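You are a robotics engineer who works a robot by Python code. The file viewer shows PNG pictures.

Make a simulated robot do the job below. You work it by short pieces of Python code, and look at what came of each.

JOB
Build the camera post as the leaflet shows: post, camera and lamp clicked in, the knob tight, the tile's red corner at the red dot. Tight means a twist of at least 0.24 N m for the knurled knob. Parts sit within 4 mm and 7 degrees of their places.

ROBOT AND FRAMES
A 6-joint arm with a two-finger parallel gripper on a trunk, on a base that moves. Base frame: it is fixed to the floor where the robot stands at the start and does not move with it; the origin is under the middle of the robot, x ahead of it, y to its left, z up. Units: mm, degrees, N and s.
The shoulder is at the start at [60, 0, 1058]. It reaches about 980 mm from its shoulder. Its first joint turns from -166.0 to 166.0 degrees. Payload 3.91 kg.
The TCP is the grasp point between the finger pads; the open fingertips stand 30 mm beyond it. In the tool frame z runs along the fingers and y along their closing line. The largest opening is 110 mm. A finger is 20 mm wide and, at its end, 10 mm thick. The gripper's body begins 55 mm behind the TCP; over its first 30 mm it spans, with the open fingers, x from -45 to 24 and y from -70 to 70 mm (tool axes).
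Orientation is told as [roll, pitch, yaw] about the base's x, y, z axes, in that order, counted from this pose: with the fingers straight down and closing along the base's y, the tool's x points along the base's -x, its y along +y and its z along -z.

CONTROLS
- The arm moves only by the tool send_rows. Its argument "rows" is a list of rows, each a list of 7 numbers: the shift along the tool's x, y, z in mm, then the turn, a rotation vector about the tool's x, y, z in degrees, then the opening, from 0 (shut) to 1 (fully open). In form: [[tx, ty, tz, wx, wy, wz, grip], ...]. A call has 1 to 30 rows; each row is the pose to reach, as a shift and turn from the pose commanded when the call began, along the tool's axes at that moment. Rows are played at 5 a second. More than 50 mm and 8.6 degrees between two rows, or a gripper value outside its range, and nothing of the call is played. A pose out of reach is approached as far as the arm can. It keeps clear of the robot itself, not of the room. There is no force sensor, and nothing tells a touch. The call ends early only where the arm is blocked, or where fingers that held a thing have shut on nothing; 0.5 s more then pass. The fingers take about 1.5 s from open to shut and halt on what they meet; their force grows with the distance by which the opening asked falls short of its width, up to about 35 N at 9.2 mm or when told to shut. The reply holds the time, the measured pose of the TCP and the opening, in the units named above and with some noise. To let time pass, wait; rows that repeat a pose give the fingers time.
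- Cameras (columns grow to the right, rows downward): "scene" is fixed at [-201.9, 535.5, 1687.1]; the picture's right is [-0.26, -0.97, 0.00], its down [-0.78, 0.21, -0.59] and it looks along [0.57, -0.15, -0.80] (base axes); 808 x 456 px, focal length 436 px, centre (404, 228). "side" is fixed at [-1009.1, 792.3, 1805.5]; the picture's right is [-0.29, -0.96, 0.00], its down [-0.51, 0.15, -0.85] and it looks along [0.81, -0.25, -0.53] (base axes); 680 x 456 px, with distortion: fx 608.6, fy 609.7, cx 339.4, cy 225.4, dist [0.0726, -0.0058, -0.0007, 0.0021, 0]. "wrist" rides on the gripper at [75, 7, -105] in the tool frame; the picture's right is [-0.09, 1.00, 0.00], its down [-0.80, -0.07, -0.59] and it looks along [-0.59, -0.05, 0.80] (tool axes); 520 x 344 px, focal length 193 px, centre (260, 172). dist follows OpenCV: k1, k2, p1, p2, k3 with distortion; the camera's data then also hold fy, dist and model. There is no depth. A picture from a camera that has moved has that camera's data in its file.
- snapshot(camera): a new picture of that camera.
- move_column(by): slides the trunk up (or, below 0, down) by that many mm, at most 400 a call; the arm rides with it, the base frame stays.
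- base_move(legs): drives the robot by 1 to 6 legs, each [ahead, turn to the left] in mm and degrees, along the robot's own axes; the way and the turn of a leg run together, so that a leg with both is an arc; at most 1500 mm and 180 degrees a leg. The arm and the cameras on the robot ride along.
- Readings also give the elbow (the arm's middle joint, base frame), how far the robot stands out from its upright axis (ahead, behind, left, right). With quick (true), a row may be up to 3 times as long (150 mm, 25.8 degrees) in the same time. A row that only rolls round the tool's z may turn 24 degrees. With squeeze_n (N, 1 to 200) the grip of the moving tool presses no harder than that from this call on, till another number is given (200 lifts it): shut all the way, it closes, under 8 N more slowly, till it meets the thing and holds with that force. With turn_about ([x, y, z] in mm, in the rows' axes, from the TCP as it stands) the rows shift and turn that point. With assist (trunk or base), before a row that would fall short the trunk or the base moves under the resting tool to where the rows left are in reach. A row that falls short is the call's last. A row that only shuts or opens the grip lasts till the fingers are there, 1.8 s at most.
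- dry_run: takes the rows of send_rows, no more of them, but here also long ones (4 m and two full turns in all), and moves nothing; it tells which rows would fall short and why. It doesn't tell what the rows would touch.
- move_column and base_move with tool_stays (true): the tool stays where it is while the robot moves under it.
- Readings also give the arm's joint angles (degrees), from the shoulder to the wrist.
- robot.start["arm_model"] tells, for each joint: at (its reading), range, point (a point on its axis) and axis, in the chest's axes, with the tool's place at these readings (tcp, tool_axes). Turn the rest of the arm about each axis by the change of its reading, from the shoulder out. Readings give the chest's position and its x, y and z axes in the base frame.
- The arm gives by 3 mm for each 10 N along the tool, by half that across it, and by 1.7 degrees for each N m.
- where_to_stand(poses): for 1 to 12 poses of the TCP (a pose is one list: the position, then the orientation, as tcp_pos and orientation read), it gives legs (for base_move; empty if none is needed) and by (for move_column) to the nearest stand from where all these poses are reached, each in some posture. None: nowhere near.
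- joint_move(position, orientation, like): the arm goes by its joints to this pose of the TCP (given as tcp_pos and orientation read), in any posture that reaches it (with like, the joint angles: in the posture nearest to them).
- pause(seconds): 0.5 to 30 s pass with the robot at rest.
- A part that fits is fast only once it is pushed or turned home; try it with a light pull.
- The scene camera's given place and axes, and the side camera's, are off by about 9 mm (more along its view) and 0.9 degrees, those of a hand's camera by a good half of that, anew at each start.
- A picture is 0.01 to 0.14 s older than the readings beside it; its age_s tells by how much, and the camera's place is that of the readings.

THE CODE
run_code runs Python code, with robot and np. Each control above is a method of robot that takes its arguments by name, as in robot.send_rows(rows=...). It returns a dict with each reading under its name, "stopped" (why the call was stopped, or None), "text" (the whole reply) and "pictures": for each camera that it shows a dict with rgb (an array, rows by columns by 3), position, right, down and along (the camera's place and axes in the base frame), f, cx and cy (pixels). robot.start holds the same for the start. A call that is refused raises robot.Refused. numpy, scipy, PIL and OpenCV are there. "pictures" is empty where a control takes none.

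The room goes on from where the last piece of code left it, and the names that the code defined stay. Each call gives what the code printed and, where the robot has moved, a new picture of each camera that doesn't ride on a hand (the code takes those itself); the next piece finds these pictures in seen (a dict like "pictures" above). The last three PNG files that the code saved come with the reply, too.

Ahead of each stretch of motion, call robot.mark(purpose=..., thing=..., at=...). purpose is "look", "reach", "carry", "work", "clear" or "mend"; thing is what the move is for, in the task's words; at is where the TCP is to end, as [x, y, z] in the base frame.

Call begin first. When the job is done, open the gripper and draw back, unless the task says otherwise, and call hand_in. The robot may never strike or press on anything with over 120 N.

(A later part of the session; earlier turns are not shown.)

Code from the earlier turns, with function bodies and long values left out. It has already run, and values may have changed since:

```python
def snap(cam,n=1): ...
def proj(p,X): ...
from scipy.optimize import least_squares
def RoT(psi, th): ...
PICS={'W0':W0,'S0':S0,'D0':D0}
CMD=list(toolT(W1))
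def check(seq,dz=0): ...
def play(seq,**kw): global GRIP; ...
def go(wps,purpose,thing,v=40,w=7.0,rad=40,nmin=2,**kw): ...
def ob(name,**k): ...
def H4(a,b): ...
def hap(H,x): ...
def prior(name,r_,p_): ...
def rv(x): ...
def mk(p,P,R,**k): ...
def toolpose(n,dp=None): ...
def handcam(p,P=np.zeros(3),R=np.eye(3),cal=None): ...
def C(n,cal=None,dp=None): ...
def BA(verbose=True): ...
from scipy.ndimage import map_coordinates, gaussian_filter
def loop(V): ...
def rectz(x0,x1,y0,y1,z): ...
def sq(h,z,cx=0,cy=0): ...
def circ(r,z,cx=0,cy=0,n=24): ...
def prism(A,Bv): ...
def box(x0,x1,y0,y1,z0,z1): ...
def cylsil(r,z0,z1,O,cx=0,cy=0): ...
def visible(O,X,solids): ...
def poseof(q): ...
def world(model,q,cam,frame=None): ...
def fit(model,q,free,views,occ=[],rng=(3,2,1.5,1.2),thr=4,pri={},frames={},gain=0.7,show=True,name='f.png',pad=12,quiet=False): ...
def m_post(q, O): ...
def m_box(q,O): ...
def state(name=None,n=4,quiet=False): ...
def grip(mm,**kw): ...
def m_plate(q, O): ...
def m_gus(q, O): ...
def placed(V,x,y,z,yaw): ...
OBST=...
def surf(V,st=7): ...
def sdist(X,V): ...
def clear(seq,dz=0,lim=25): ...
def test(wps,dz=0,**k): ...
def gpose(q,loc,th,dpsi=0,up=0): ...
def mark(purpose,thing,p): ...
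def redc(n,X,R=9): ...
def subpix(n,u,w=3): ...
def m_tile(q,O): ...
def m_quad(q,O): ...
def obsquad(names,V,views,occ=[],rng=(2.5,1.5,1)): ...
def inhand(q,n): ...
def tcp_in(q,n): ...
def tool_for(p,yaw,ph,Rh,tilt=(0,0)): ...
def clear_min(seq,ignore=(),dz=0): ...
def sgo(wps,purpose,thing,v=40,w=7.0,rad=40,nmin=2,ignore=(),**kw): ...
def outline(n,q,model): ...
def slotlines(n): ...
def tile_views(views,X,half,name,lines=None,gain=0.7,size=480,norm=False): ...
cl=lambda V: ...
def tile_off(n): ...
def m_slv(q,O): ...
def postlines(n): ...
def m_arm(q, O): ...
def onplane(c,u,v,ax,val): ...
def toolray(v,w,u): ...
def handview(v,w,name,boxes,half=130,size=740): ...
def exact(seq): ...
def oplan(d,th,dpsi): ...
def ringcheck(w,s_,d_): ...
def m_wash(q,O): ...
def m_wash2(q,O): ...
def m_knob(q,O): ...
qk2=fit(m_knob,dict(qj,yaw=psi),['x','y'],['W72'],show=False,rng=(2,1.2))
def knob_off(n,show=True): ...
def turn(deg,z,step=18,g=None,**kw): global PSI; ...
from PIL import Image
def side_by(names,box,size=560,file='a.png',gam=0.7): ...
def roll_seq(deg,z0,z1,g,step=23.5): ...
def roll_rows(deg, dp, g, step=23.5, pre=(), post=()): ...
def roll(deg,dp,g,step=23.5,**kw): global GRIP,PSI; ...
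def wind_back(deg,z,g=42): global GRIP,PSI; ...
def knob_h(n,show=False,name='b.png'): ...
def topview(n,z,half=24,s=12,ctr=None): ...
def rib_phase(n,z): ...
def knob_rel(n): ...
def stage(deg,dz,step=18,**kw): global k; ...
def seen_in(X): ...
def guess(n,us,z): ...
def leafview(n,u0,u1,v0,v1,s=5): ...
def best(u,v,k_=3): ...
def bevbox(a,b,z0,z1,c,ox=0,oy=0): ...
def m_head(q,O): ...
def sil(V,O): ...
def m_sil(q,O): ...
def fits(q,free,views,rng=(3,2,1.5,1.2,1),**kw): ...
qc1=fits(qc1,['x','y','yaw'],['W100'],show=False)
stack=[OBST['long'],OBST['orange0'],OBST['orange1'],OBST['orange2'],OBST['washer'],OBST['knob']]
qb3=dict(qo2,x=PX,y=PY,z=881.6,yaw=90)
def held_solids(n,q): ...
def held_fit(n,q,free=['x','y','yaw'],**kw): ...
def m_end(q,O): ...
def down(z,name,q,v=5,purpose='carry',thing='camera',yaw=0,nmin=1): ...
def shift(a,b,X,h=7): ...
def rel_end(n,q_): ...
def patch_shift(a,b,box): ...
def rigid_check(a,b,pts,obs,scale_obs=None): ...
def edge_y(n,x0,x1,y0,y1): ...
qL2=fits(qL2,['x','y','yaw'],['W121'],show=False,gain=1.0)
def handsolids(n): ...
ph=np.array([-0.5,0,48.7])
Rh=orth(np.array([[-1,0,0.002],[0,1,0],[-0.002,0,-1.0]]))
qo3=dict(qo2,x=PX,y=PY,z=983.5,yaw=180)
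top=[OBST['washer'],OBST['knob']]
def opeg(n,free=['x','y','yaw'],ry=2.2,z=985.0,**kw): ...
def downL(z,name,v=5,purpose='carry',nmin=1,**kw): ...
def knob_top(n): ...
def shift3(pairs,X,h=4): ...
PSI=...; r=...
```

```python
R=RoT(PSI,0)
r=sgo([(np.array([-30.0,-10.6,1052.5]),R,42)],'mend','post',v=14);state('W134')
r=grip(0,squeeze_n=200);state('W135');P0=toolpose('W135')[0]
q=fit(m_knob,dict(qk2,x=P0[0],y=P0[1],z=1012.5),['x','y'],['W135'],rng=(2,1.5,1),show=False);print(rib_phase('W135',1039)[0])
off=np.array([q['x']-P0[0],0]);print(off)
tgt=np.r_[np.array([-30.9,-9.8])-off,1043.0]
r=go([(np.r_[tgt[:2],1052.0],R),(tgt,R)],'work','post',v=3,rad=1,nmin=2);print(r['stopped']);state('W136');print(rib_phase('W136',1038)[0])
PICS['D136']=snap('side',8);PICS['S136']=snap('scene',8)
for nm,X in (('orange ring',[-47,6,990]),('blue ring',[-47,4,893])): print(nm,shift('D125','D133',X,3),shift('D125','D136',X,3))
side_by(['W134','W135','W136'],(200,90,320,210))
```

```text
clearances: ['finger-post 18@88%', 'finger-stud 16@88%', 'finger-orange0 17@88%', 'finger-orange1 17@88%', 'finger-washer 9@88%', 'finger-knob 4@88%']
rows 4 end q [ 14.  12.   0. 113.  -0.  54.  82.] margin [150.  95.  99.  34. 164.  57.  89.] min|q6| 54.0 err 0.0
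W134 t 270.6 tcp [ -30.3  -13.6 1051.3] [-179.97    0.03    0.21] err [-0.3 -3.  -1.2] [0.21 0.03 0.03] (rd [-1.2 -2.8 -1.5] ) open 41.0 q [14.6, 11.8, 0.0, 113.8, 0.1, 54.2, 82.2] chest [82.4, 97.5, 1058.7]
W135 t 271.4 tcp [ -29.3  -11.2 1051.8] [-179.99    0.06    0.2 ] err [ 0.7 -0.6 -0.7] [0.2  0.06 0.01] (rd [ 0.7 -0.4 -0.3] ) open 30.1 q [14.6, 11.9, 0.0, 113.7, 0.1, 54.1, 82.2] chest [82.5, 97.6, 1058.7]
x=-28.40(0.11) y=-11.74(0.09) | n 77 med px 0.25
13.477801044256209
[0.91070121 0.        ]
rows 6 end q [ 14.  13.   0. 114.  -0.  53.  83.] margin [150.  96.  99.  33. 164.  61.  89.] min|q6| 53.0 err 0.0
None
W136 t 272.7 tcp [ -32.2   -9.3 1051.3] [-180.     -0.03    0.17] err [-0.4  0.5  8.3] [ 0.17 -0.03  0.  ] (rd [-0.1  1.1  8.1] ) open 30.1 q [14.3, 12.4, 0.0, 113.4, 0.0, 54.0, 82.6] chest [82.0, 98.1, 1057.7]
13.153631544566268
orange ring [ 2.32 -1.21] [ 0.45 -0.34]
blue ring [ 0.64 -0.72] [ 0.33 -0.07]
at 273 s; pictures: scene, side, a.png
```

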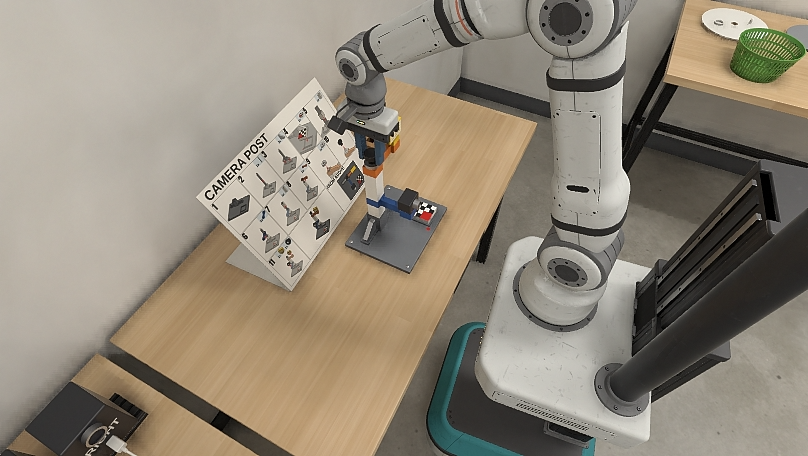

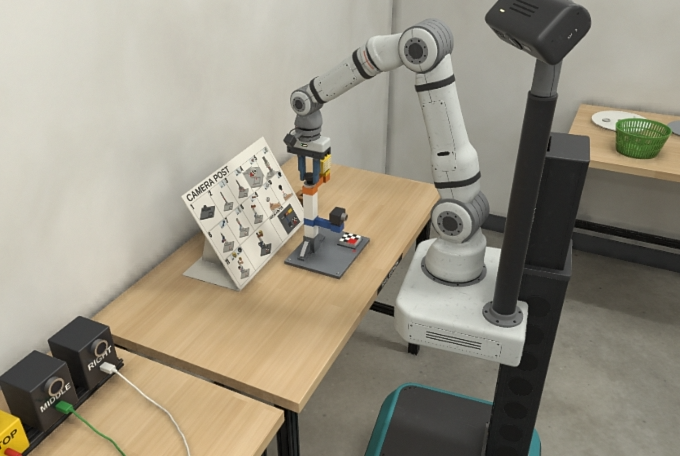

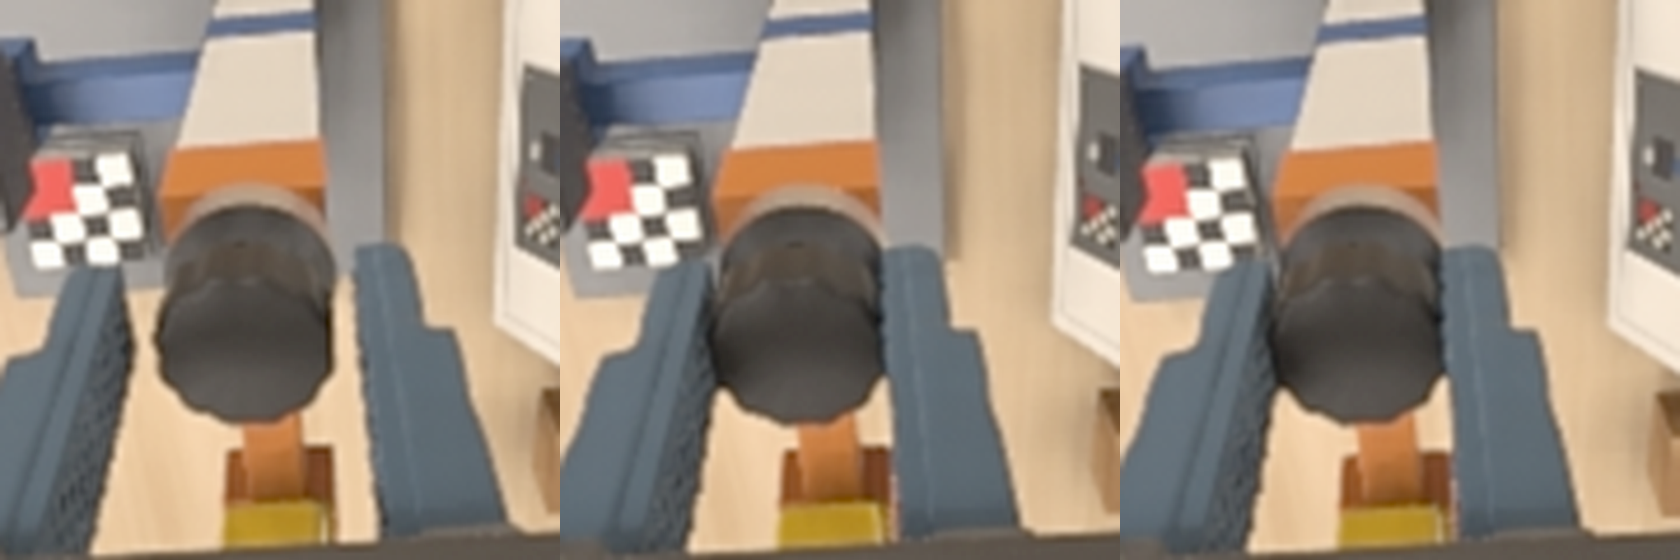

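```python
r=go([(np.r_[-32.0,-9.6,1053.6],R)],'work','post',v=3,nmin=2);print(r['stopped']);state('W137')
PICS['D137']=snap('side',8);PICS['S137']=snap('scene',8)
for nm,X in (('orange ring',[-47,6,990]),('blue ring',[-47,4,893]),('knob',[-46,-10,1030]),('finger',[-41,18,1040])): print(nm,shift('D136','D137',X,3))
for nm,b in (('knob',(238,172,265,184)),('washer',(240,126,262,136)),('ring',(240,117,262,125)),('tile',(208,126,226,146))): print(nm,patch_shift('W136','W137',b))
```

```text
rows 6 end q [ 14.  12.   0. 113.  -0.  55.  83.] margin [150.  96.  99.  33. 164.  60.  89.] min|q6| 53.0 err 0.0
None
W137 t 274.1 tcp [ -32.3   -9.3 1051.3] [-179.99    0.04    0.25] err [-0.3  0.3 -2.3] [0.25 0.04 0.01] (rd [-0.   0.9 -2.5] ) open 30.1 q [14.3, 12.0, 0.0, 113.6, 0.0, 54.0, 82.5] chest [83.5, 98.4, 1057.5]
orange ring [ 0.14 -0.09]
blue ring [-0.05  0.03]
knob [0.05 0.17]
finger [0.   0.01]
knob [-0.03  0.  ]
washer [0.02 0.01]
ring [0.61 0.  ]
tile [-0.08  0.26]
at 274 s; pictures: scene, side
```

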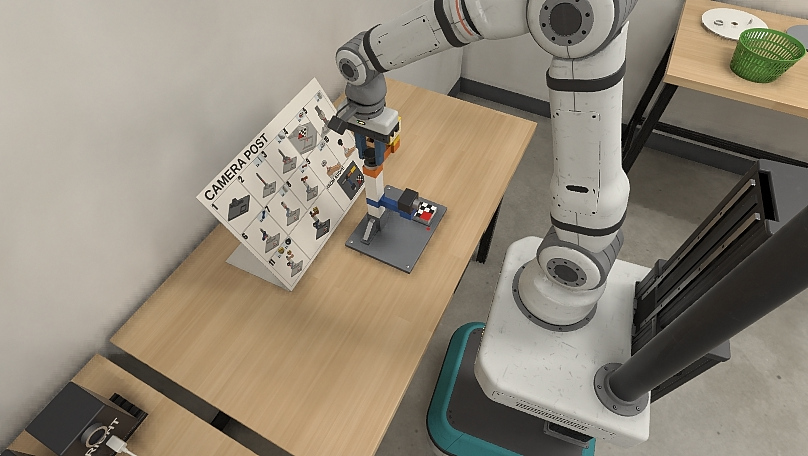

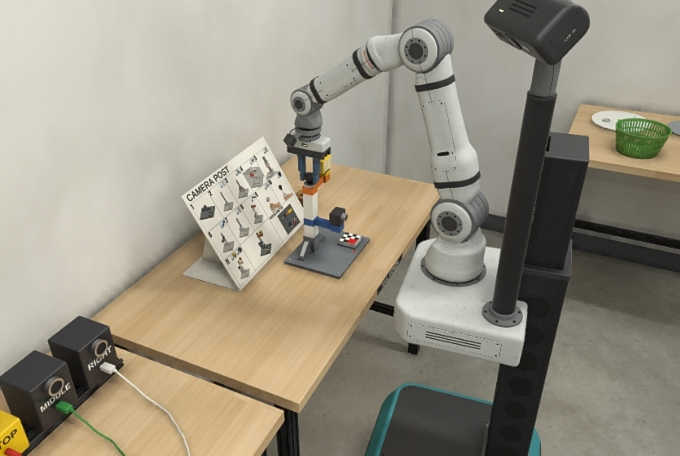

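```python
r=grip(0,squeeze_n=4.5);print(r['opening'])
r=go([(np.r_[-32.0,-9.6,1059.5],R)],'work','post',v=2.0,nmin=2);print(r['stopped']);state('W138')
PICS['D138']=snap('side',8);PICS['S138']=snap('scene',8)
for nm,X in (('orange ring',[-47,6,990]),('blue ring',[-47,4,893]),('knob',[-46,-10,1025]),('finger',[-41,18,1024])): print(nm,shift('D136','D138',X,3))
for nm,b in (('knob',(238,170,265,184)),('washer',(240,126,262,136)),('tile',(208,126,226,146))): print(nm,patch_shift('W136','W138',b))
for n in ['W135','W136','W137','W138']:
    P0=toolpose(n)[0];print(n,P0.round(2),end=' ');q=fit(m_knob,dict(qk2,x=-31,y=-10,z=1012.0),['x','y'],[n],rng=(2,1.5,1),show=False)
side_by(['W136','W137','W138'],(200,90,320,210))
tile_views(['D136','D138'],np.r_[-31,-10,1015],50,'b.png',size=740)
```

```text
31.0
rows 5 end q [ 14.  12.   0. 113.  -0.  56.  83.] margin [150.  96.  99.  34. 164.  59.  89.] min|q6| 55.0 err 0.0
None
W138 t 276.1 tcp [ -31.7   -9.4 1057.4] [179.95   0.04   0.22] err [ 0.3  0.2 -2.1] [ 0.22  0.04 -0.05] (rd [-0.5  0.5 -1.6] ) open 31.5 q [14.3, 11.7, 0.0, 113.1, 0.0, 55.0, 82.5] chest [83.2, 98.4, 1057.8]
orange ring [ 0.11 -0.03]
blue ring [-0.07  0.02]
knob [ 0.37 -0.65]
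finger [-0.73 -6.  ]
knob [ 0.11 -4.84]
washer [ 0.2  -3.09]
tile [ 0.57 -1.25]
W135 [ -29.31  -11.18 1051.75] x=-29.55(0.16) y=-9.87(0.10) | n 51 med px 0.2
W136 [ -32.17   -9.33 1051.27] x=-31.33(0.10) y=-9.88(0.08) | n 82 med px 0.23
W137 [ -32.28   -9.34 1051.28] x=-31.51(0.11) y=-9.88(0.09) | n 83 med px 0.22
W138 [ -31.72   -9.39 1057.43] x=-31.29(0.11) y=-9.23(0.11) | n 82 med px 0.26
at 276 s; pictures: scene, side, a.png, b.png
```

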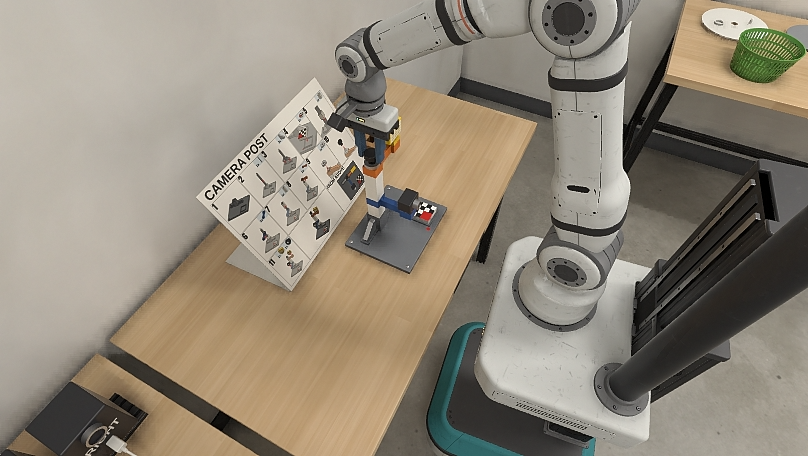

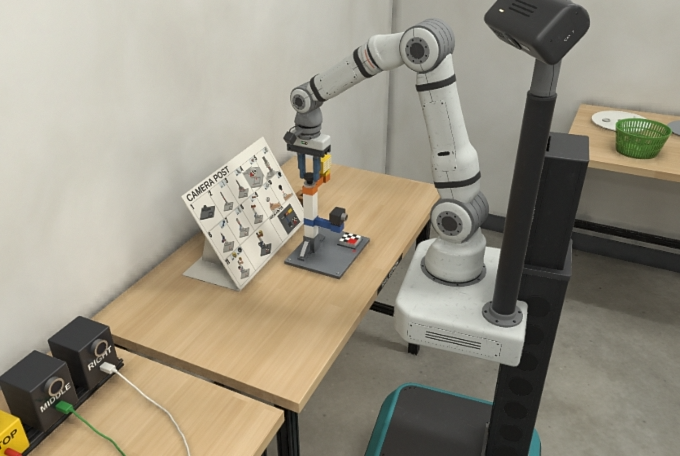

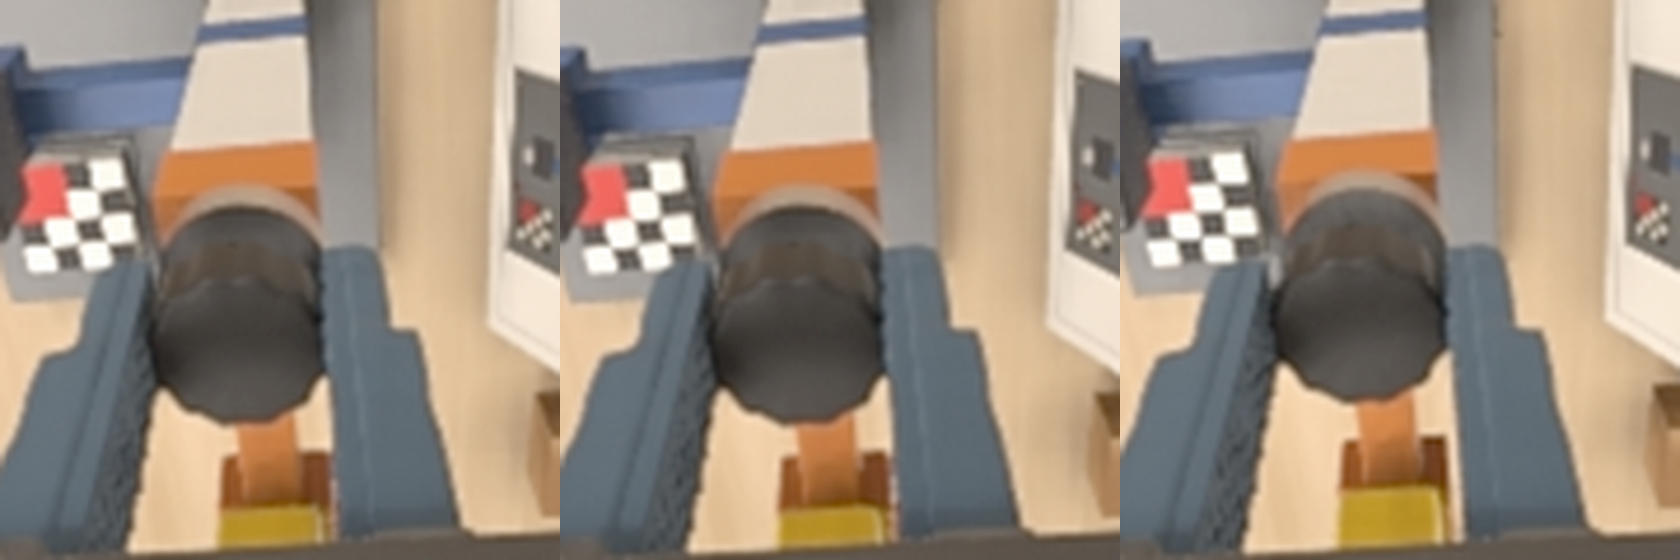

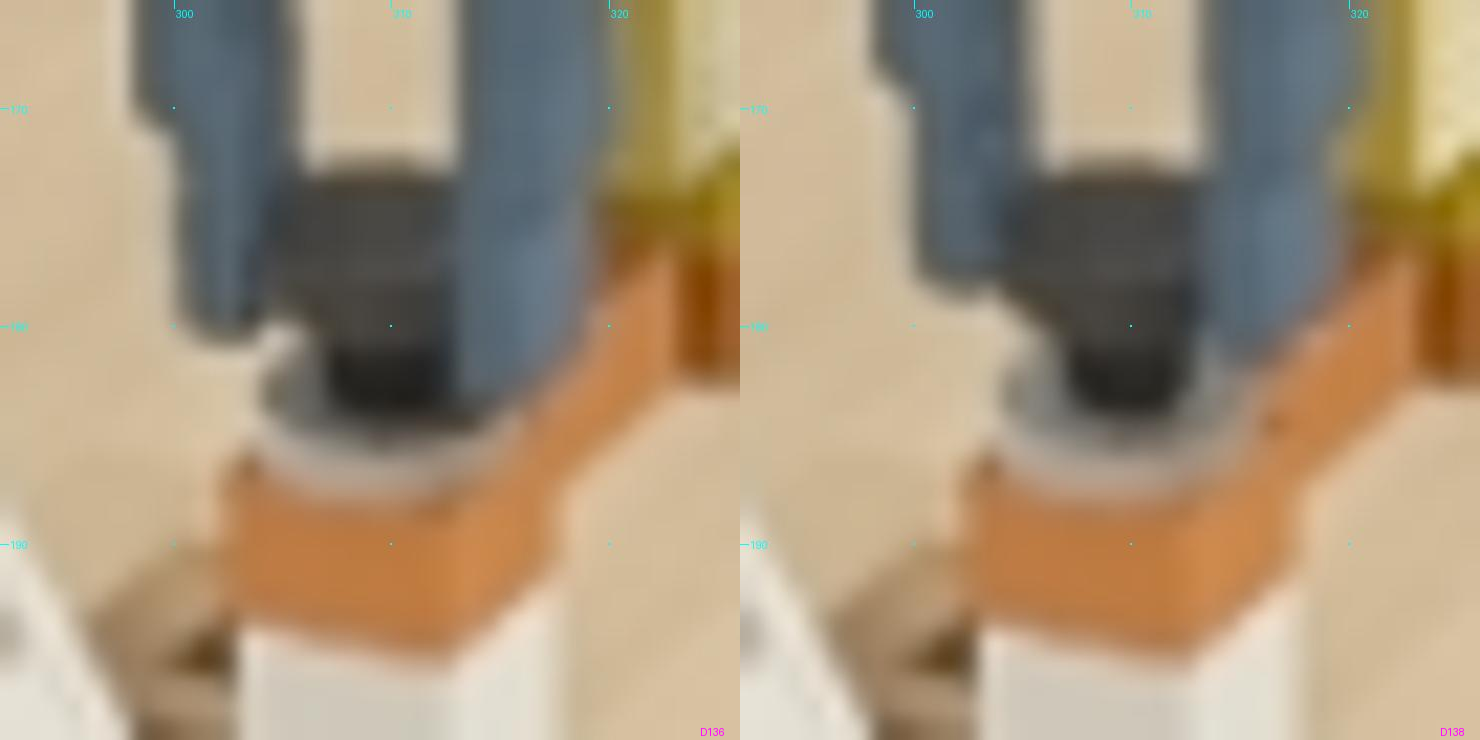

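```python
regL={'near bottom':(240,258,117,127),'near top':(236,256,136,146),'far top':(245,262,198,205),'block':(264,266,117,127)}
Y={n:np.array([edge_y(n,*b) for b in regL.values()]) for n in ['W126','W127','W128','W129','W130','W131']}
for n in Y: print(n,Y[n].round(2))
V=np.array([[-26.8,0,12],[-27.3,0,50.3],[26.6,0,51.2],[-14.8,13.5,-21]])
c=C('W130');P,R_=toolpose('W130');F=lambda V:(V@Rh.T+ph)@R_.T+P;u0=proj(c,F(V));print(u0.round(1))
obs=Y['W131']-Y['W130']
for gap,rel in ((0,0),(1,0),(2,0),(0,1),(0,2),(0.5,1)):
    def pred(x):
        W=V.copy();W[-1]=rv([0,-rel,0])@W[-1]-[0,0,gap];W=W@rv([0,x[2],0]).T+[x[0],0,x[1]];return (proj(c,F(W))-u0)[:,1]
    r=least_squares(lambda x:pred(x)-obs,[0,0,0]);print('gap',gap,'rel tilt',rel,'dx,dz,ry',r.x.round(2),'res',r.fun.round(2))
side_by(['W128','W130','W131','W132'],(235,110,280,150),size=400,file='a.png',gam=0.8)
tile_views(['D128','D130','D131','D133'],np.r_[45,-10,1015],45,'b.png',size=720)
```

```text
W126 [121.86 143.16 202.12 124.2 ]
W127 [121.92 143.16 202.12 119.74]
W128 [121.6  143.15 202.11 120.97]
W129 [121.4  143.52 202.02 120.2 ]
W130 [121.41 143.47 202.02 120.22]
W131 [121.9  140.21 201.85 123.08]
[[248.9 122. ]
 [245.9 143.1]
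 [254.  202.5]
 [265.4 120. ]]
gap 0 rel tilt 0 dx,dz,ry [ 2.09 -0.47 -3.8 ] res [ 0.02 -0.01  0.   -0.02]
gap 1 rel tilt 0 dx,dz,ry [ 2.31 -0.58 -3.99] res [ 0.15 -0.07  0.02 -0.1 ]
gap 2 rel tilt 0 dx,dz,ry [ 2.53 -0.68 -4.18] res [ 0.27 -0.12  0.03 -0.18]
gap 0 rel tilt 1 dx,dz,ry [ 1.89 -0.38 -3.63] res [-0.09  0.04 -0.01  0.06]
gap 0 rel tilt 2 dx,dz,ry [ 1.68 -0.28 -3.46] res [-0.21  0.09 -0.03  0.14]
gap 0.5 rel tilt 1 dx,dz,ry [ 2.   -0.43 -3.73] res [-0.03  0.01 -0.    0.02]
at 276 s; pictures: a.png, b.png
```

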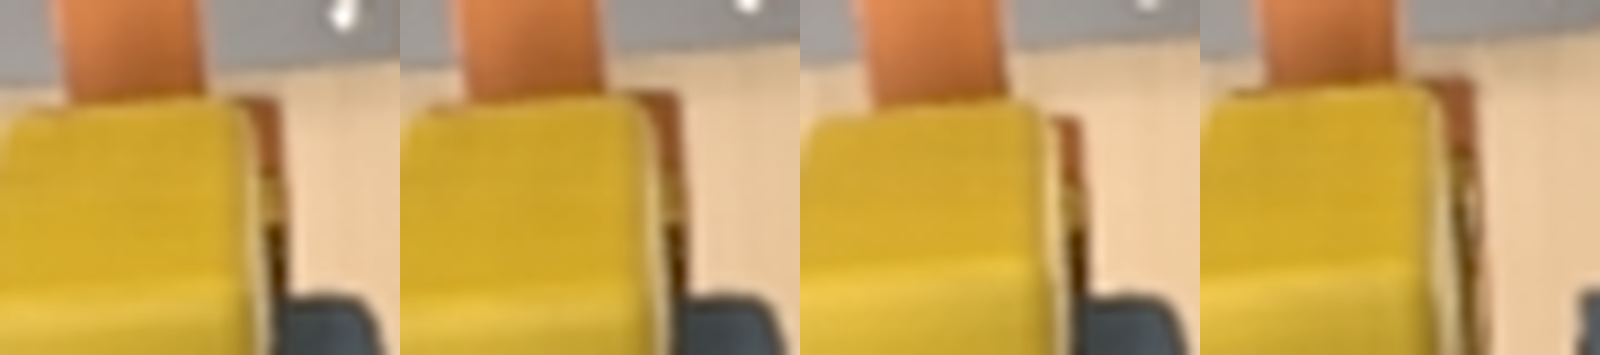

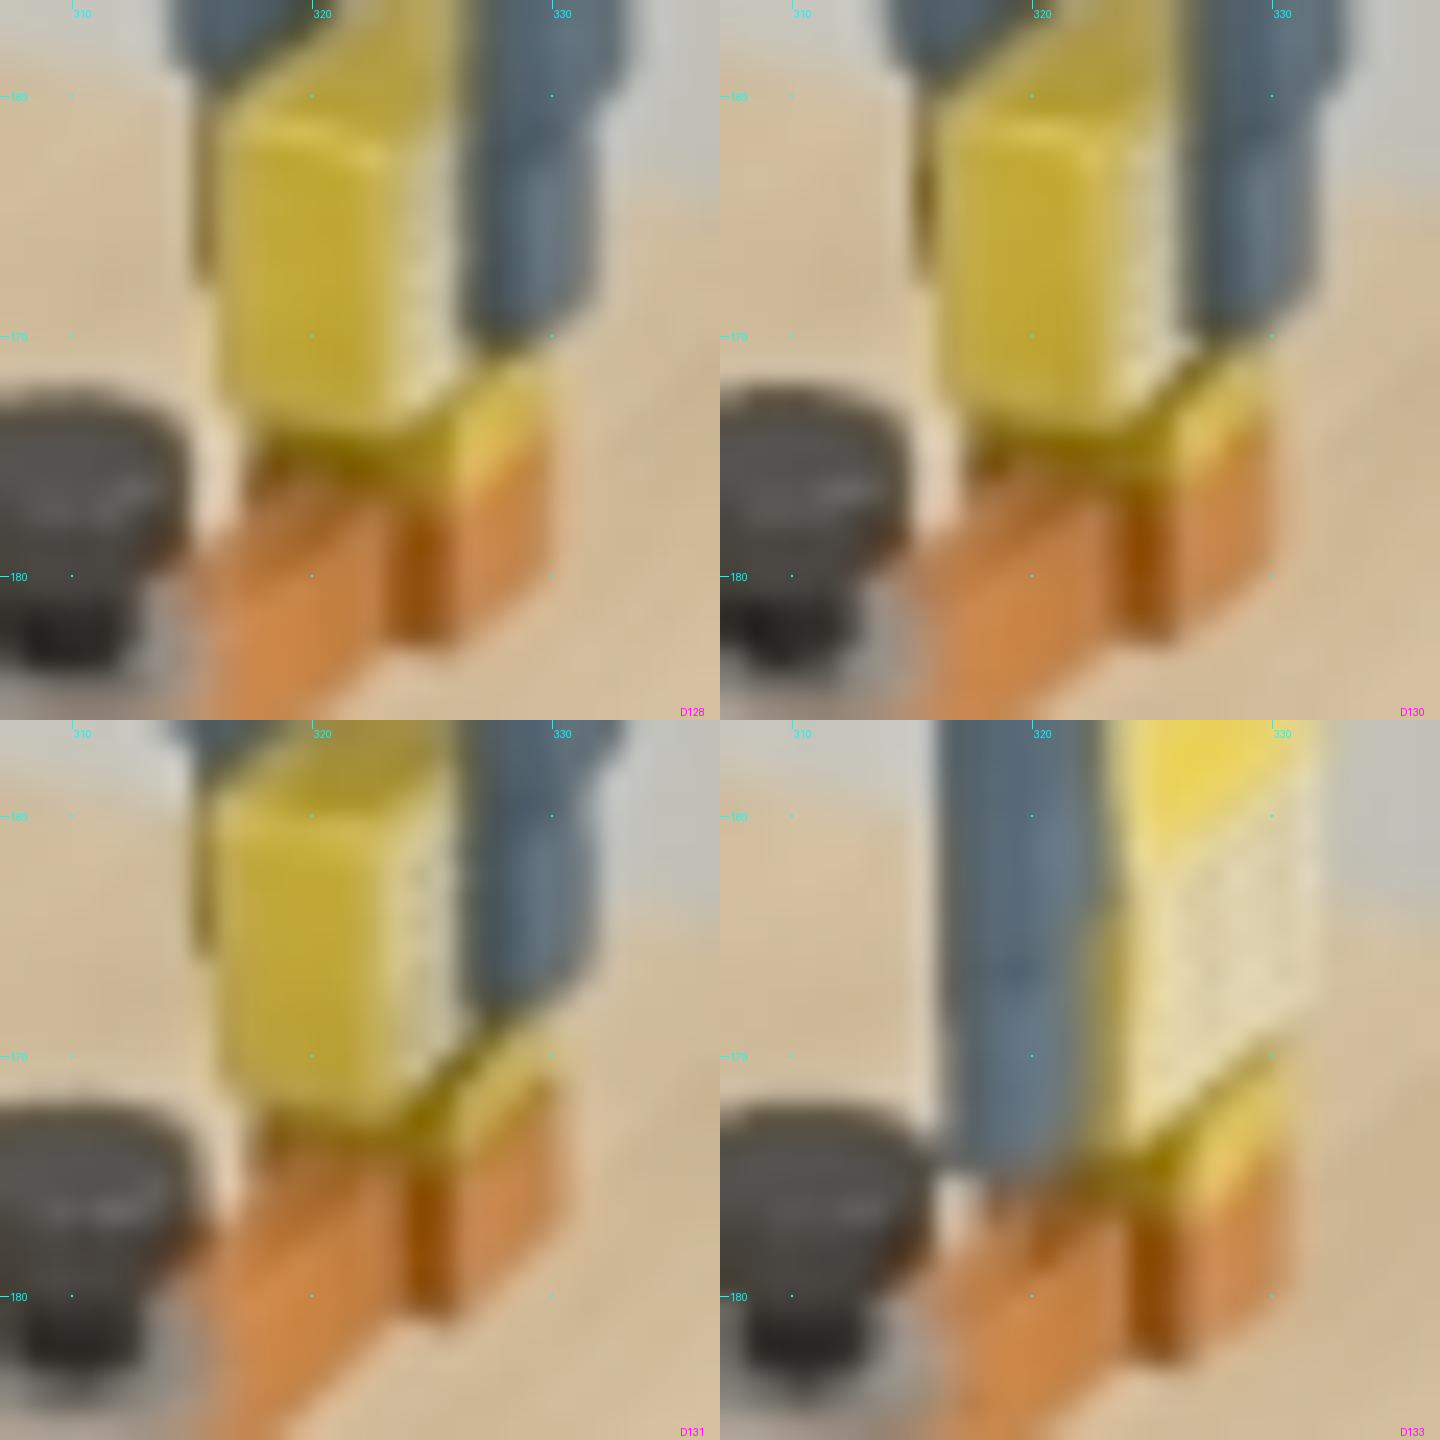

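```python
end=np.array([-20,-130,1170.0])
mark('clear','knob',end)
r=grip(48);print(r['opening'])
if r['opening']>45:
    r=sgo([(CMD[0]+[0,0,60],CMD[1],60),(end,CMD[1],80)],'clear','knob',v=35,rad=30,squeeze_n=200);print(r['stopped']);state('W139',8)
PICS['D139']=snap('side',8);PICS['S139']=snap('scene',8)
print('knob vs before the lamp',shift3([('D125','D139'),('S125','S139')],[-31.5,-6,1034],6)[:2])
Image.fromarray(PICS['W139']['rgb'].astype(np.uint8)).crop((180,0,480,210)).resize((1500,1050),Image.LANCZOS).save('a.png')
tile_views(['S139','D139'],np.r_[-10,-40,910],165,'b.png',size=740)
```

```text
48.3
clearances: ['finger-stud 21@0%', 'finger-washer 22@0%', 'finger-knob 9@3%']
rows 8 end q [ 19. -10.   0. 119.  -0.  71.  77.] margin [145.  74.  99.  28. 164.  44.  90.] min|q6| 57.0 err 0.0
None
W139 t 279.6 tcp [ -21.  -132.2 1169.5] [179.94  -0.03   0.11] err [-1.  -2.2 -0.5] [ 0.11 -0.03 -0.06] (rd [-0.7 -1.5 -0.5] ) open 81.1 q [18.9, -10.6, 0.0, 119.5, 0.0, 70.9, 77.9] chest [80.4, 98.6, 1058.1]
knob vs before the lamp (array([ 0.12,  0.07, -0.05]), array([ 0.02, -0.01, -0.02, -0.06]))
at 280 s; pictures: scene, side, a.png, b.png
```

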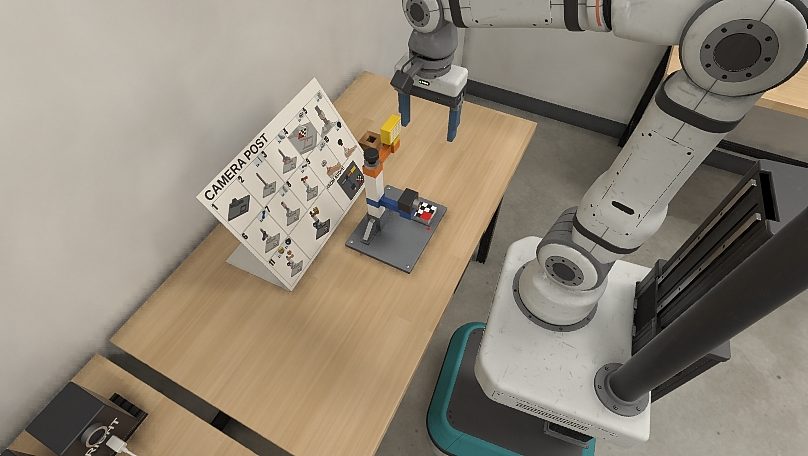

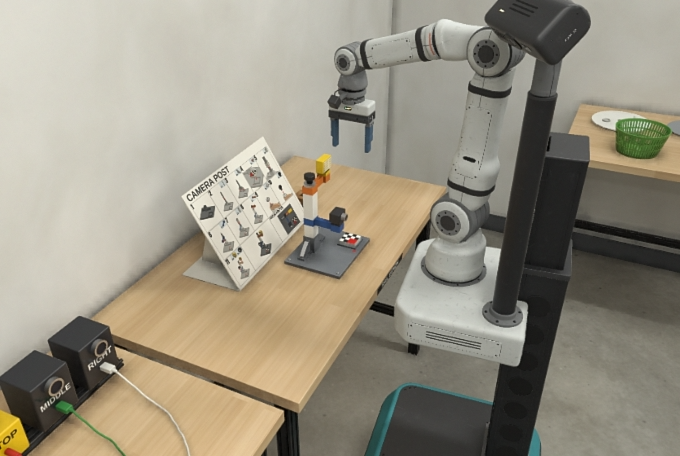

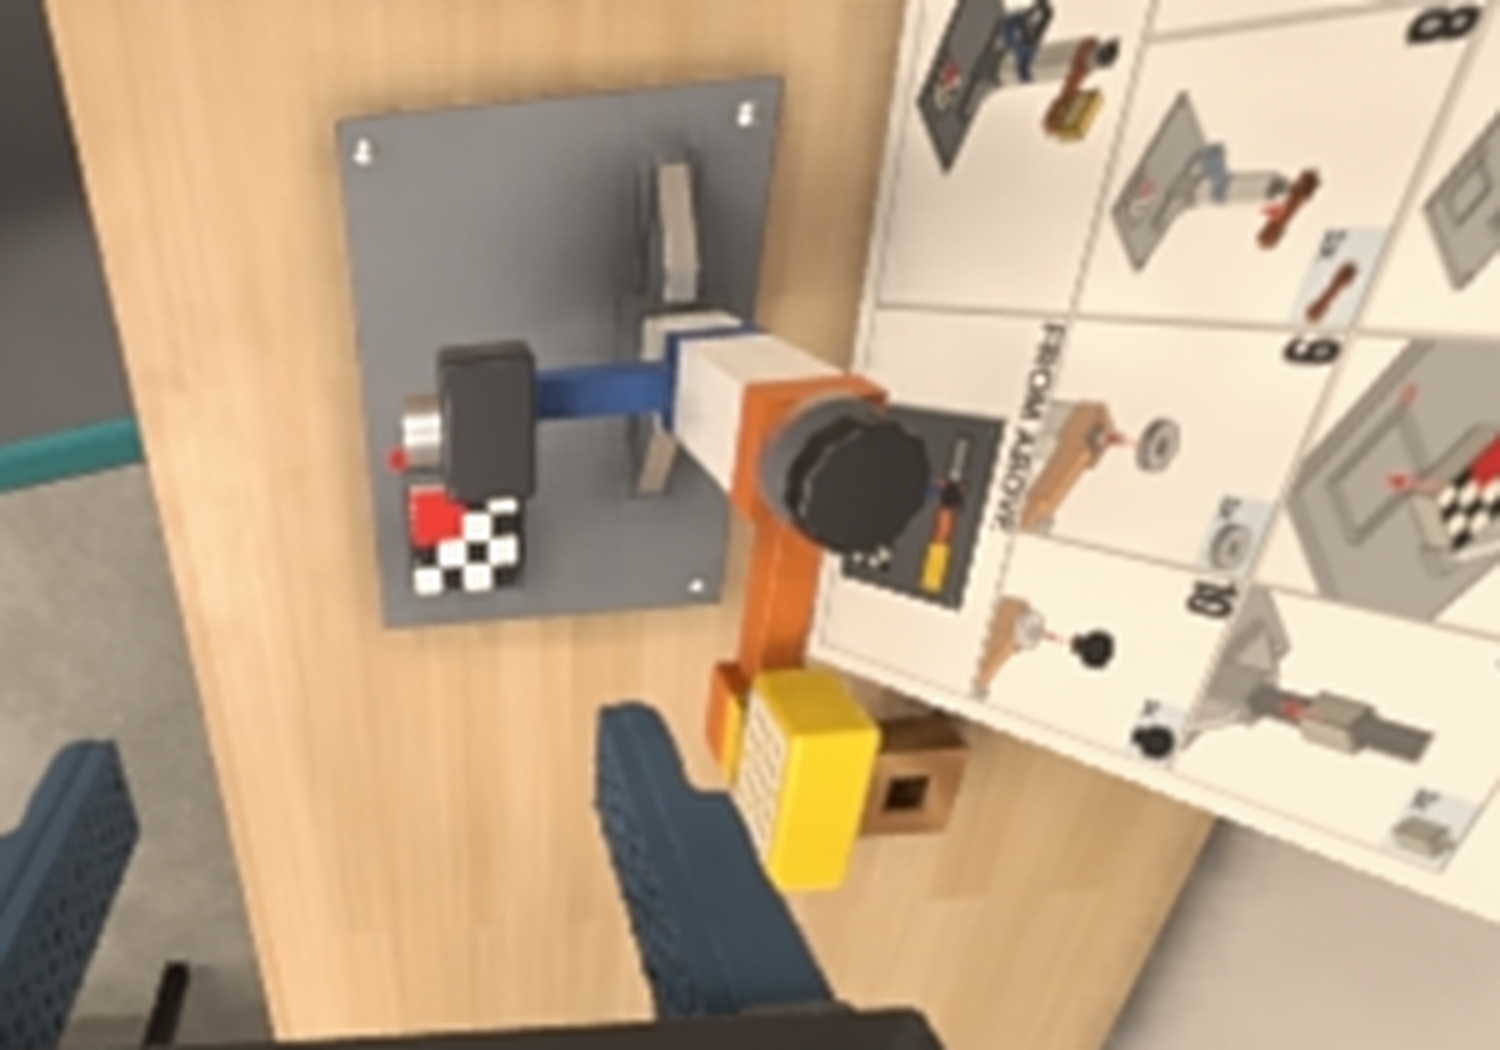

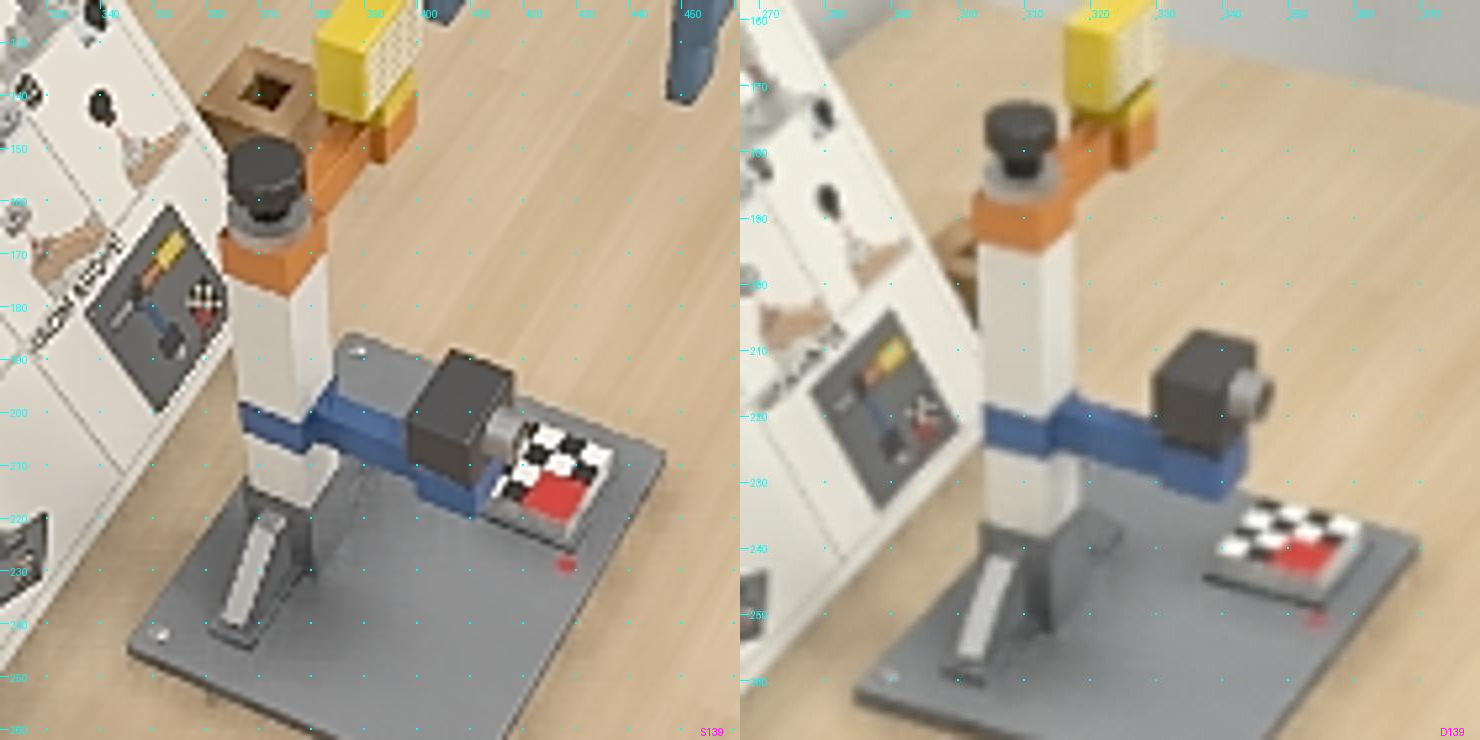

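```python
vs=['W139','S139','D139']
ql=fits(dict(qL2,x=54,y=-10,z=1003.5,yaw=0,rx=0,ry=2),['x','y','z','yaw','rx','ry'],['W139','D139'],gain=1.0,name='a.png',rng=(2,1.5,1.2,1))
qcf=fits(dict(qc1,x=-31.6,y=-94.4,z=901.5,yaw=0,rx=1,ry=0),['x','y','z','yaw','rx','ry'],vs,name='b.png',rng=(2,1.5,1.2,1))
q=fit(m_arm,dict(qo3,x=-32,y=-10,z=985,ry=2.2),['x','y','z','yaw','ry'],vs,occ=top+[OBST['lamp']],rng=(2,1.5,1),show=False)
q=fit(m_arm,dict(qb3,rx=1),['x','y','z','yaw','rx'],vs,occ=stack+[OBST['camera']],rng=(2,1.5,1),show=False)
for nm,X in (('orange end',[60,-20,986]),('blue end',[-46,-104,878]),('gusset L',[-75,-9,815]),('tile',[45,-105,805])): print(nm,shift('D104' if nm!='orange end' else 'D99','D139',X,3))
```

```text
x=54.94(0.54) y=-10.72(0.31) z=1002.52(0.63) yaw=-1.03(0.59) rx=-0.87(0.42) ry=1.26(0.90) | n 116 med px 0.11
x=-30.77(0.34) y=-94.64(0.31) z=902.48(0.30) yaw=-0.09(0.53) rx=0.06(0.62) ry=0.06(0.81) | n 160 med px 0.16
x=-30.58(0.16) y=-8.96(0.16) z=983.89(0.34) yaw=180.07(0.17) ry=1.33(0.31) | n 278 med px 0.21
x=-30.40(0.18) y=-8.15(0.18) z=881.13(0.33) yaw=89.84(0.26) rx=-0.09(0.41) | n 231 med px 0.19
orange end [ 0.58 -0.13]
blue end [ 0.43 -0.01]
gusset L [ 0.02 -0.01]
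tile [0. 0.]
at 280 s; pictures: a.png, b.png
```

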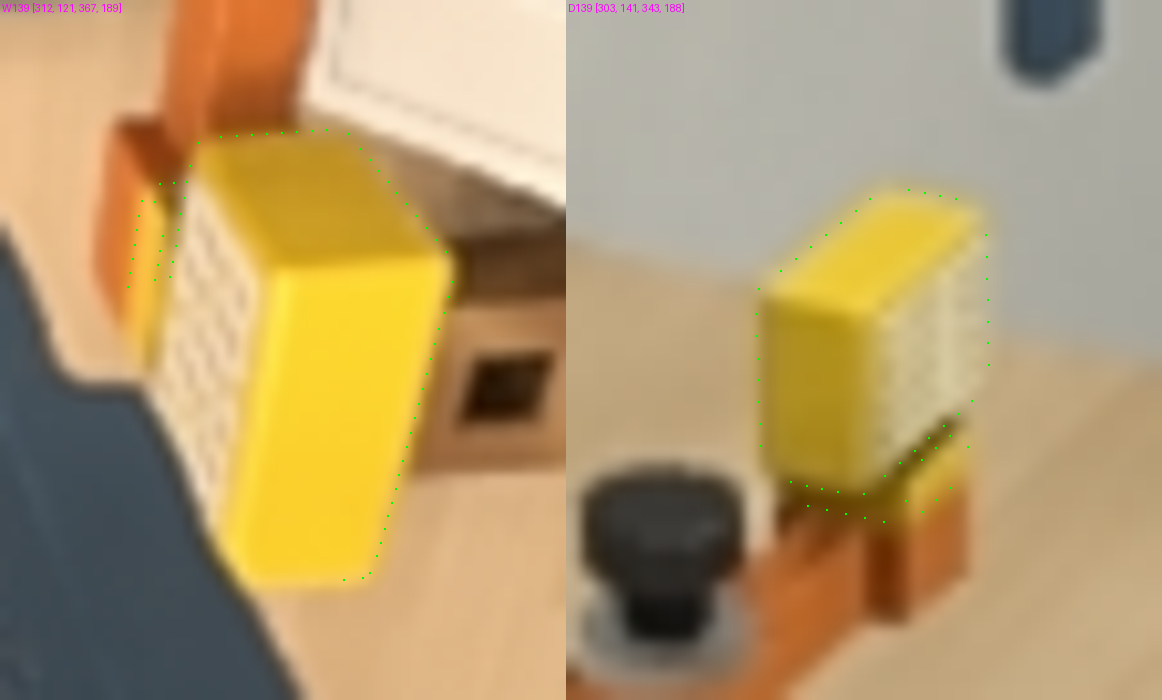

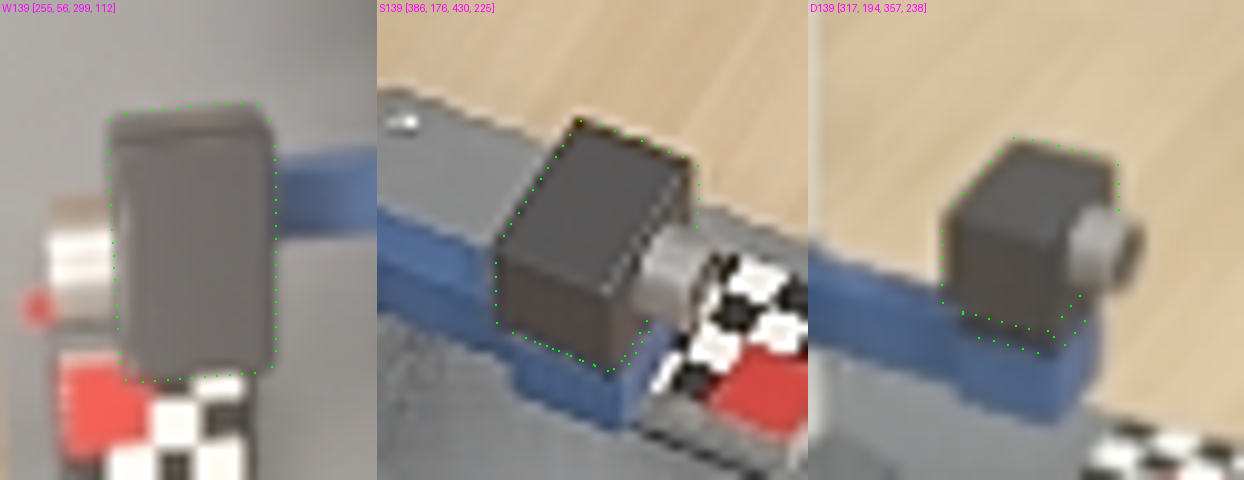

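Request:
hand_in()

```text
Handed in.
```

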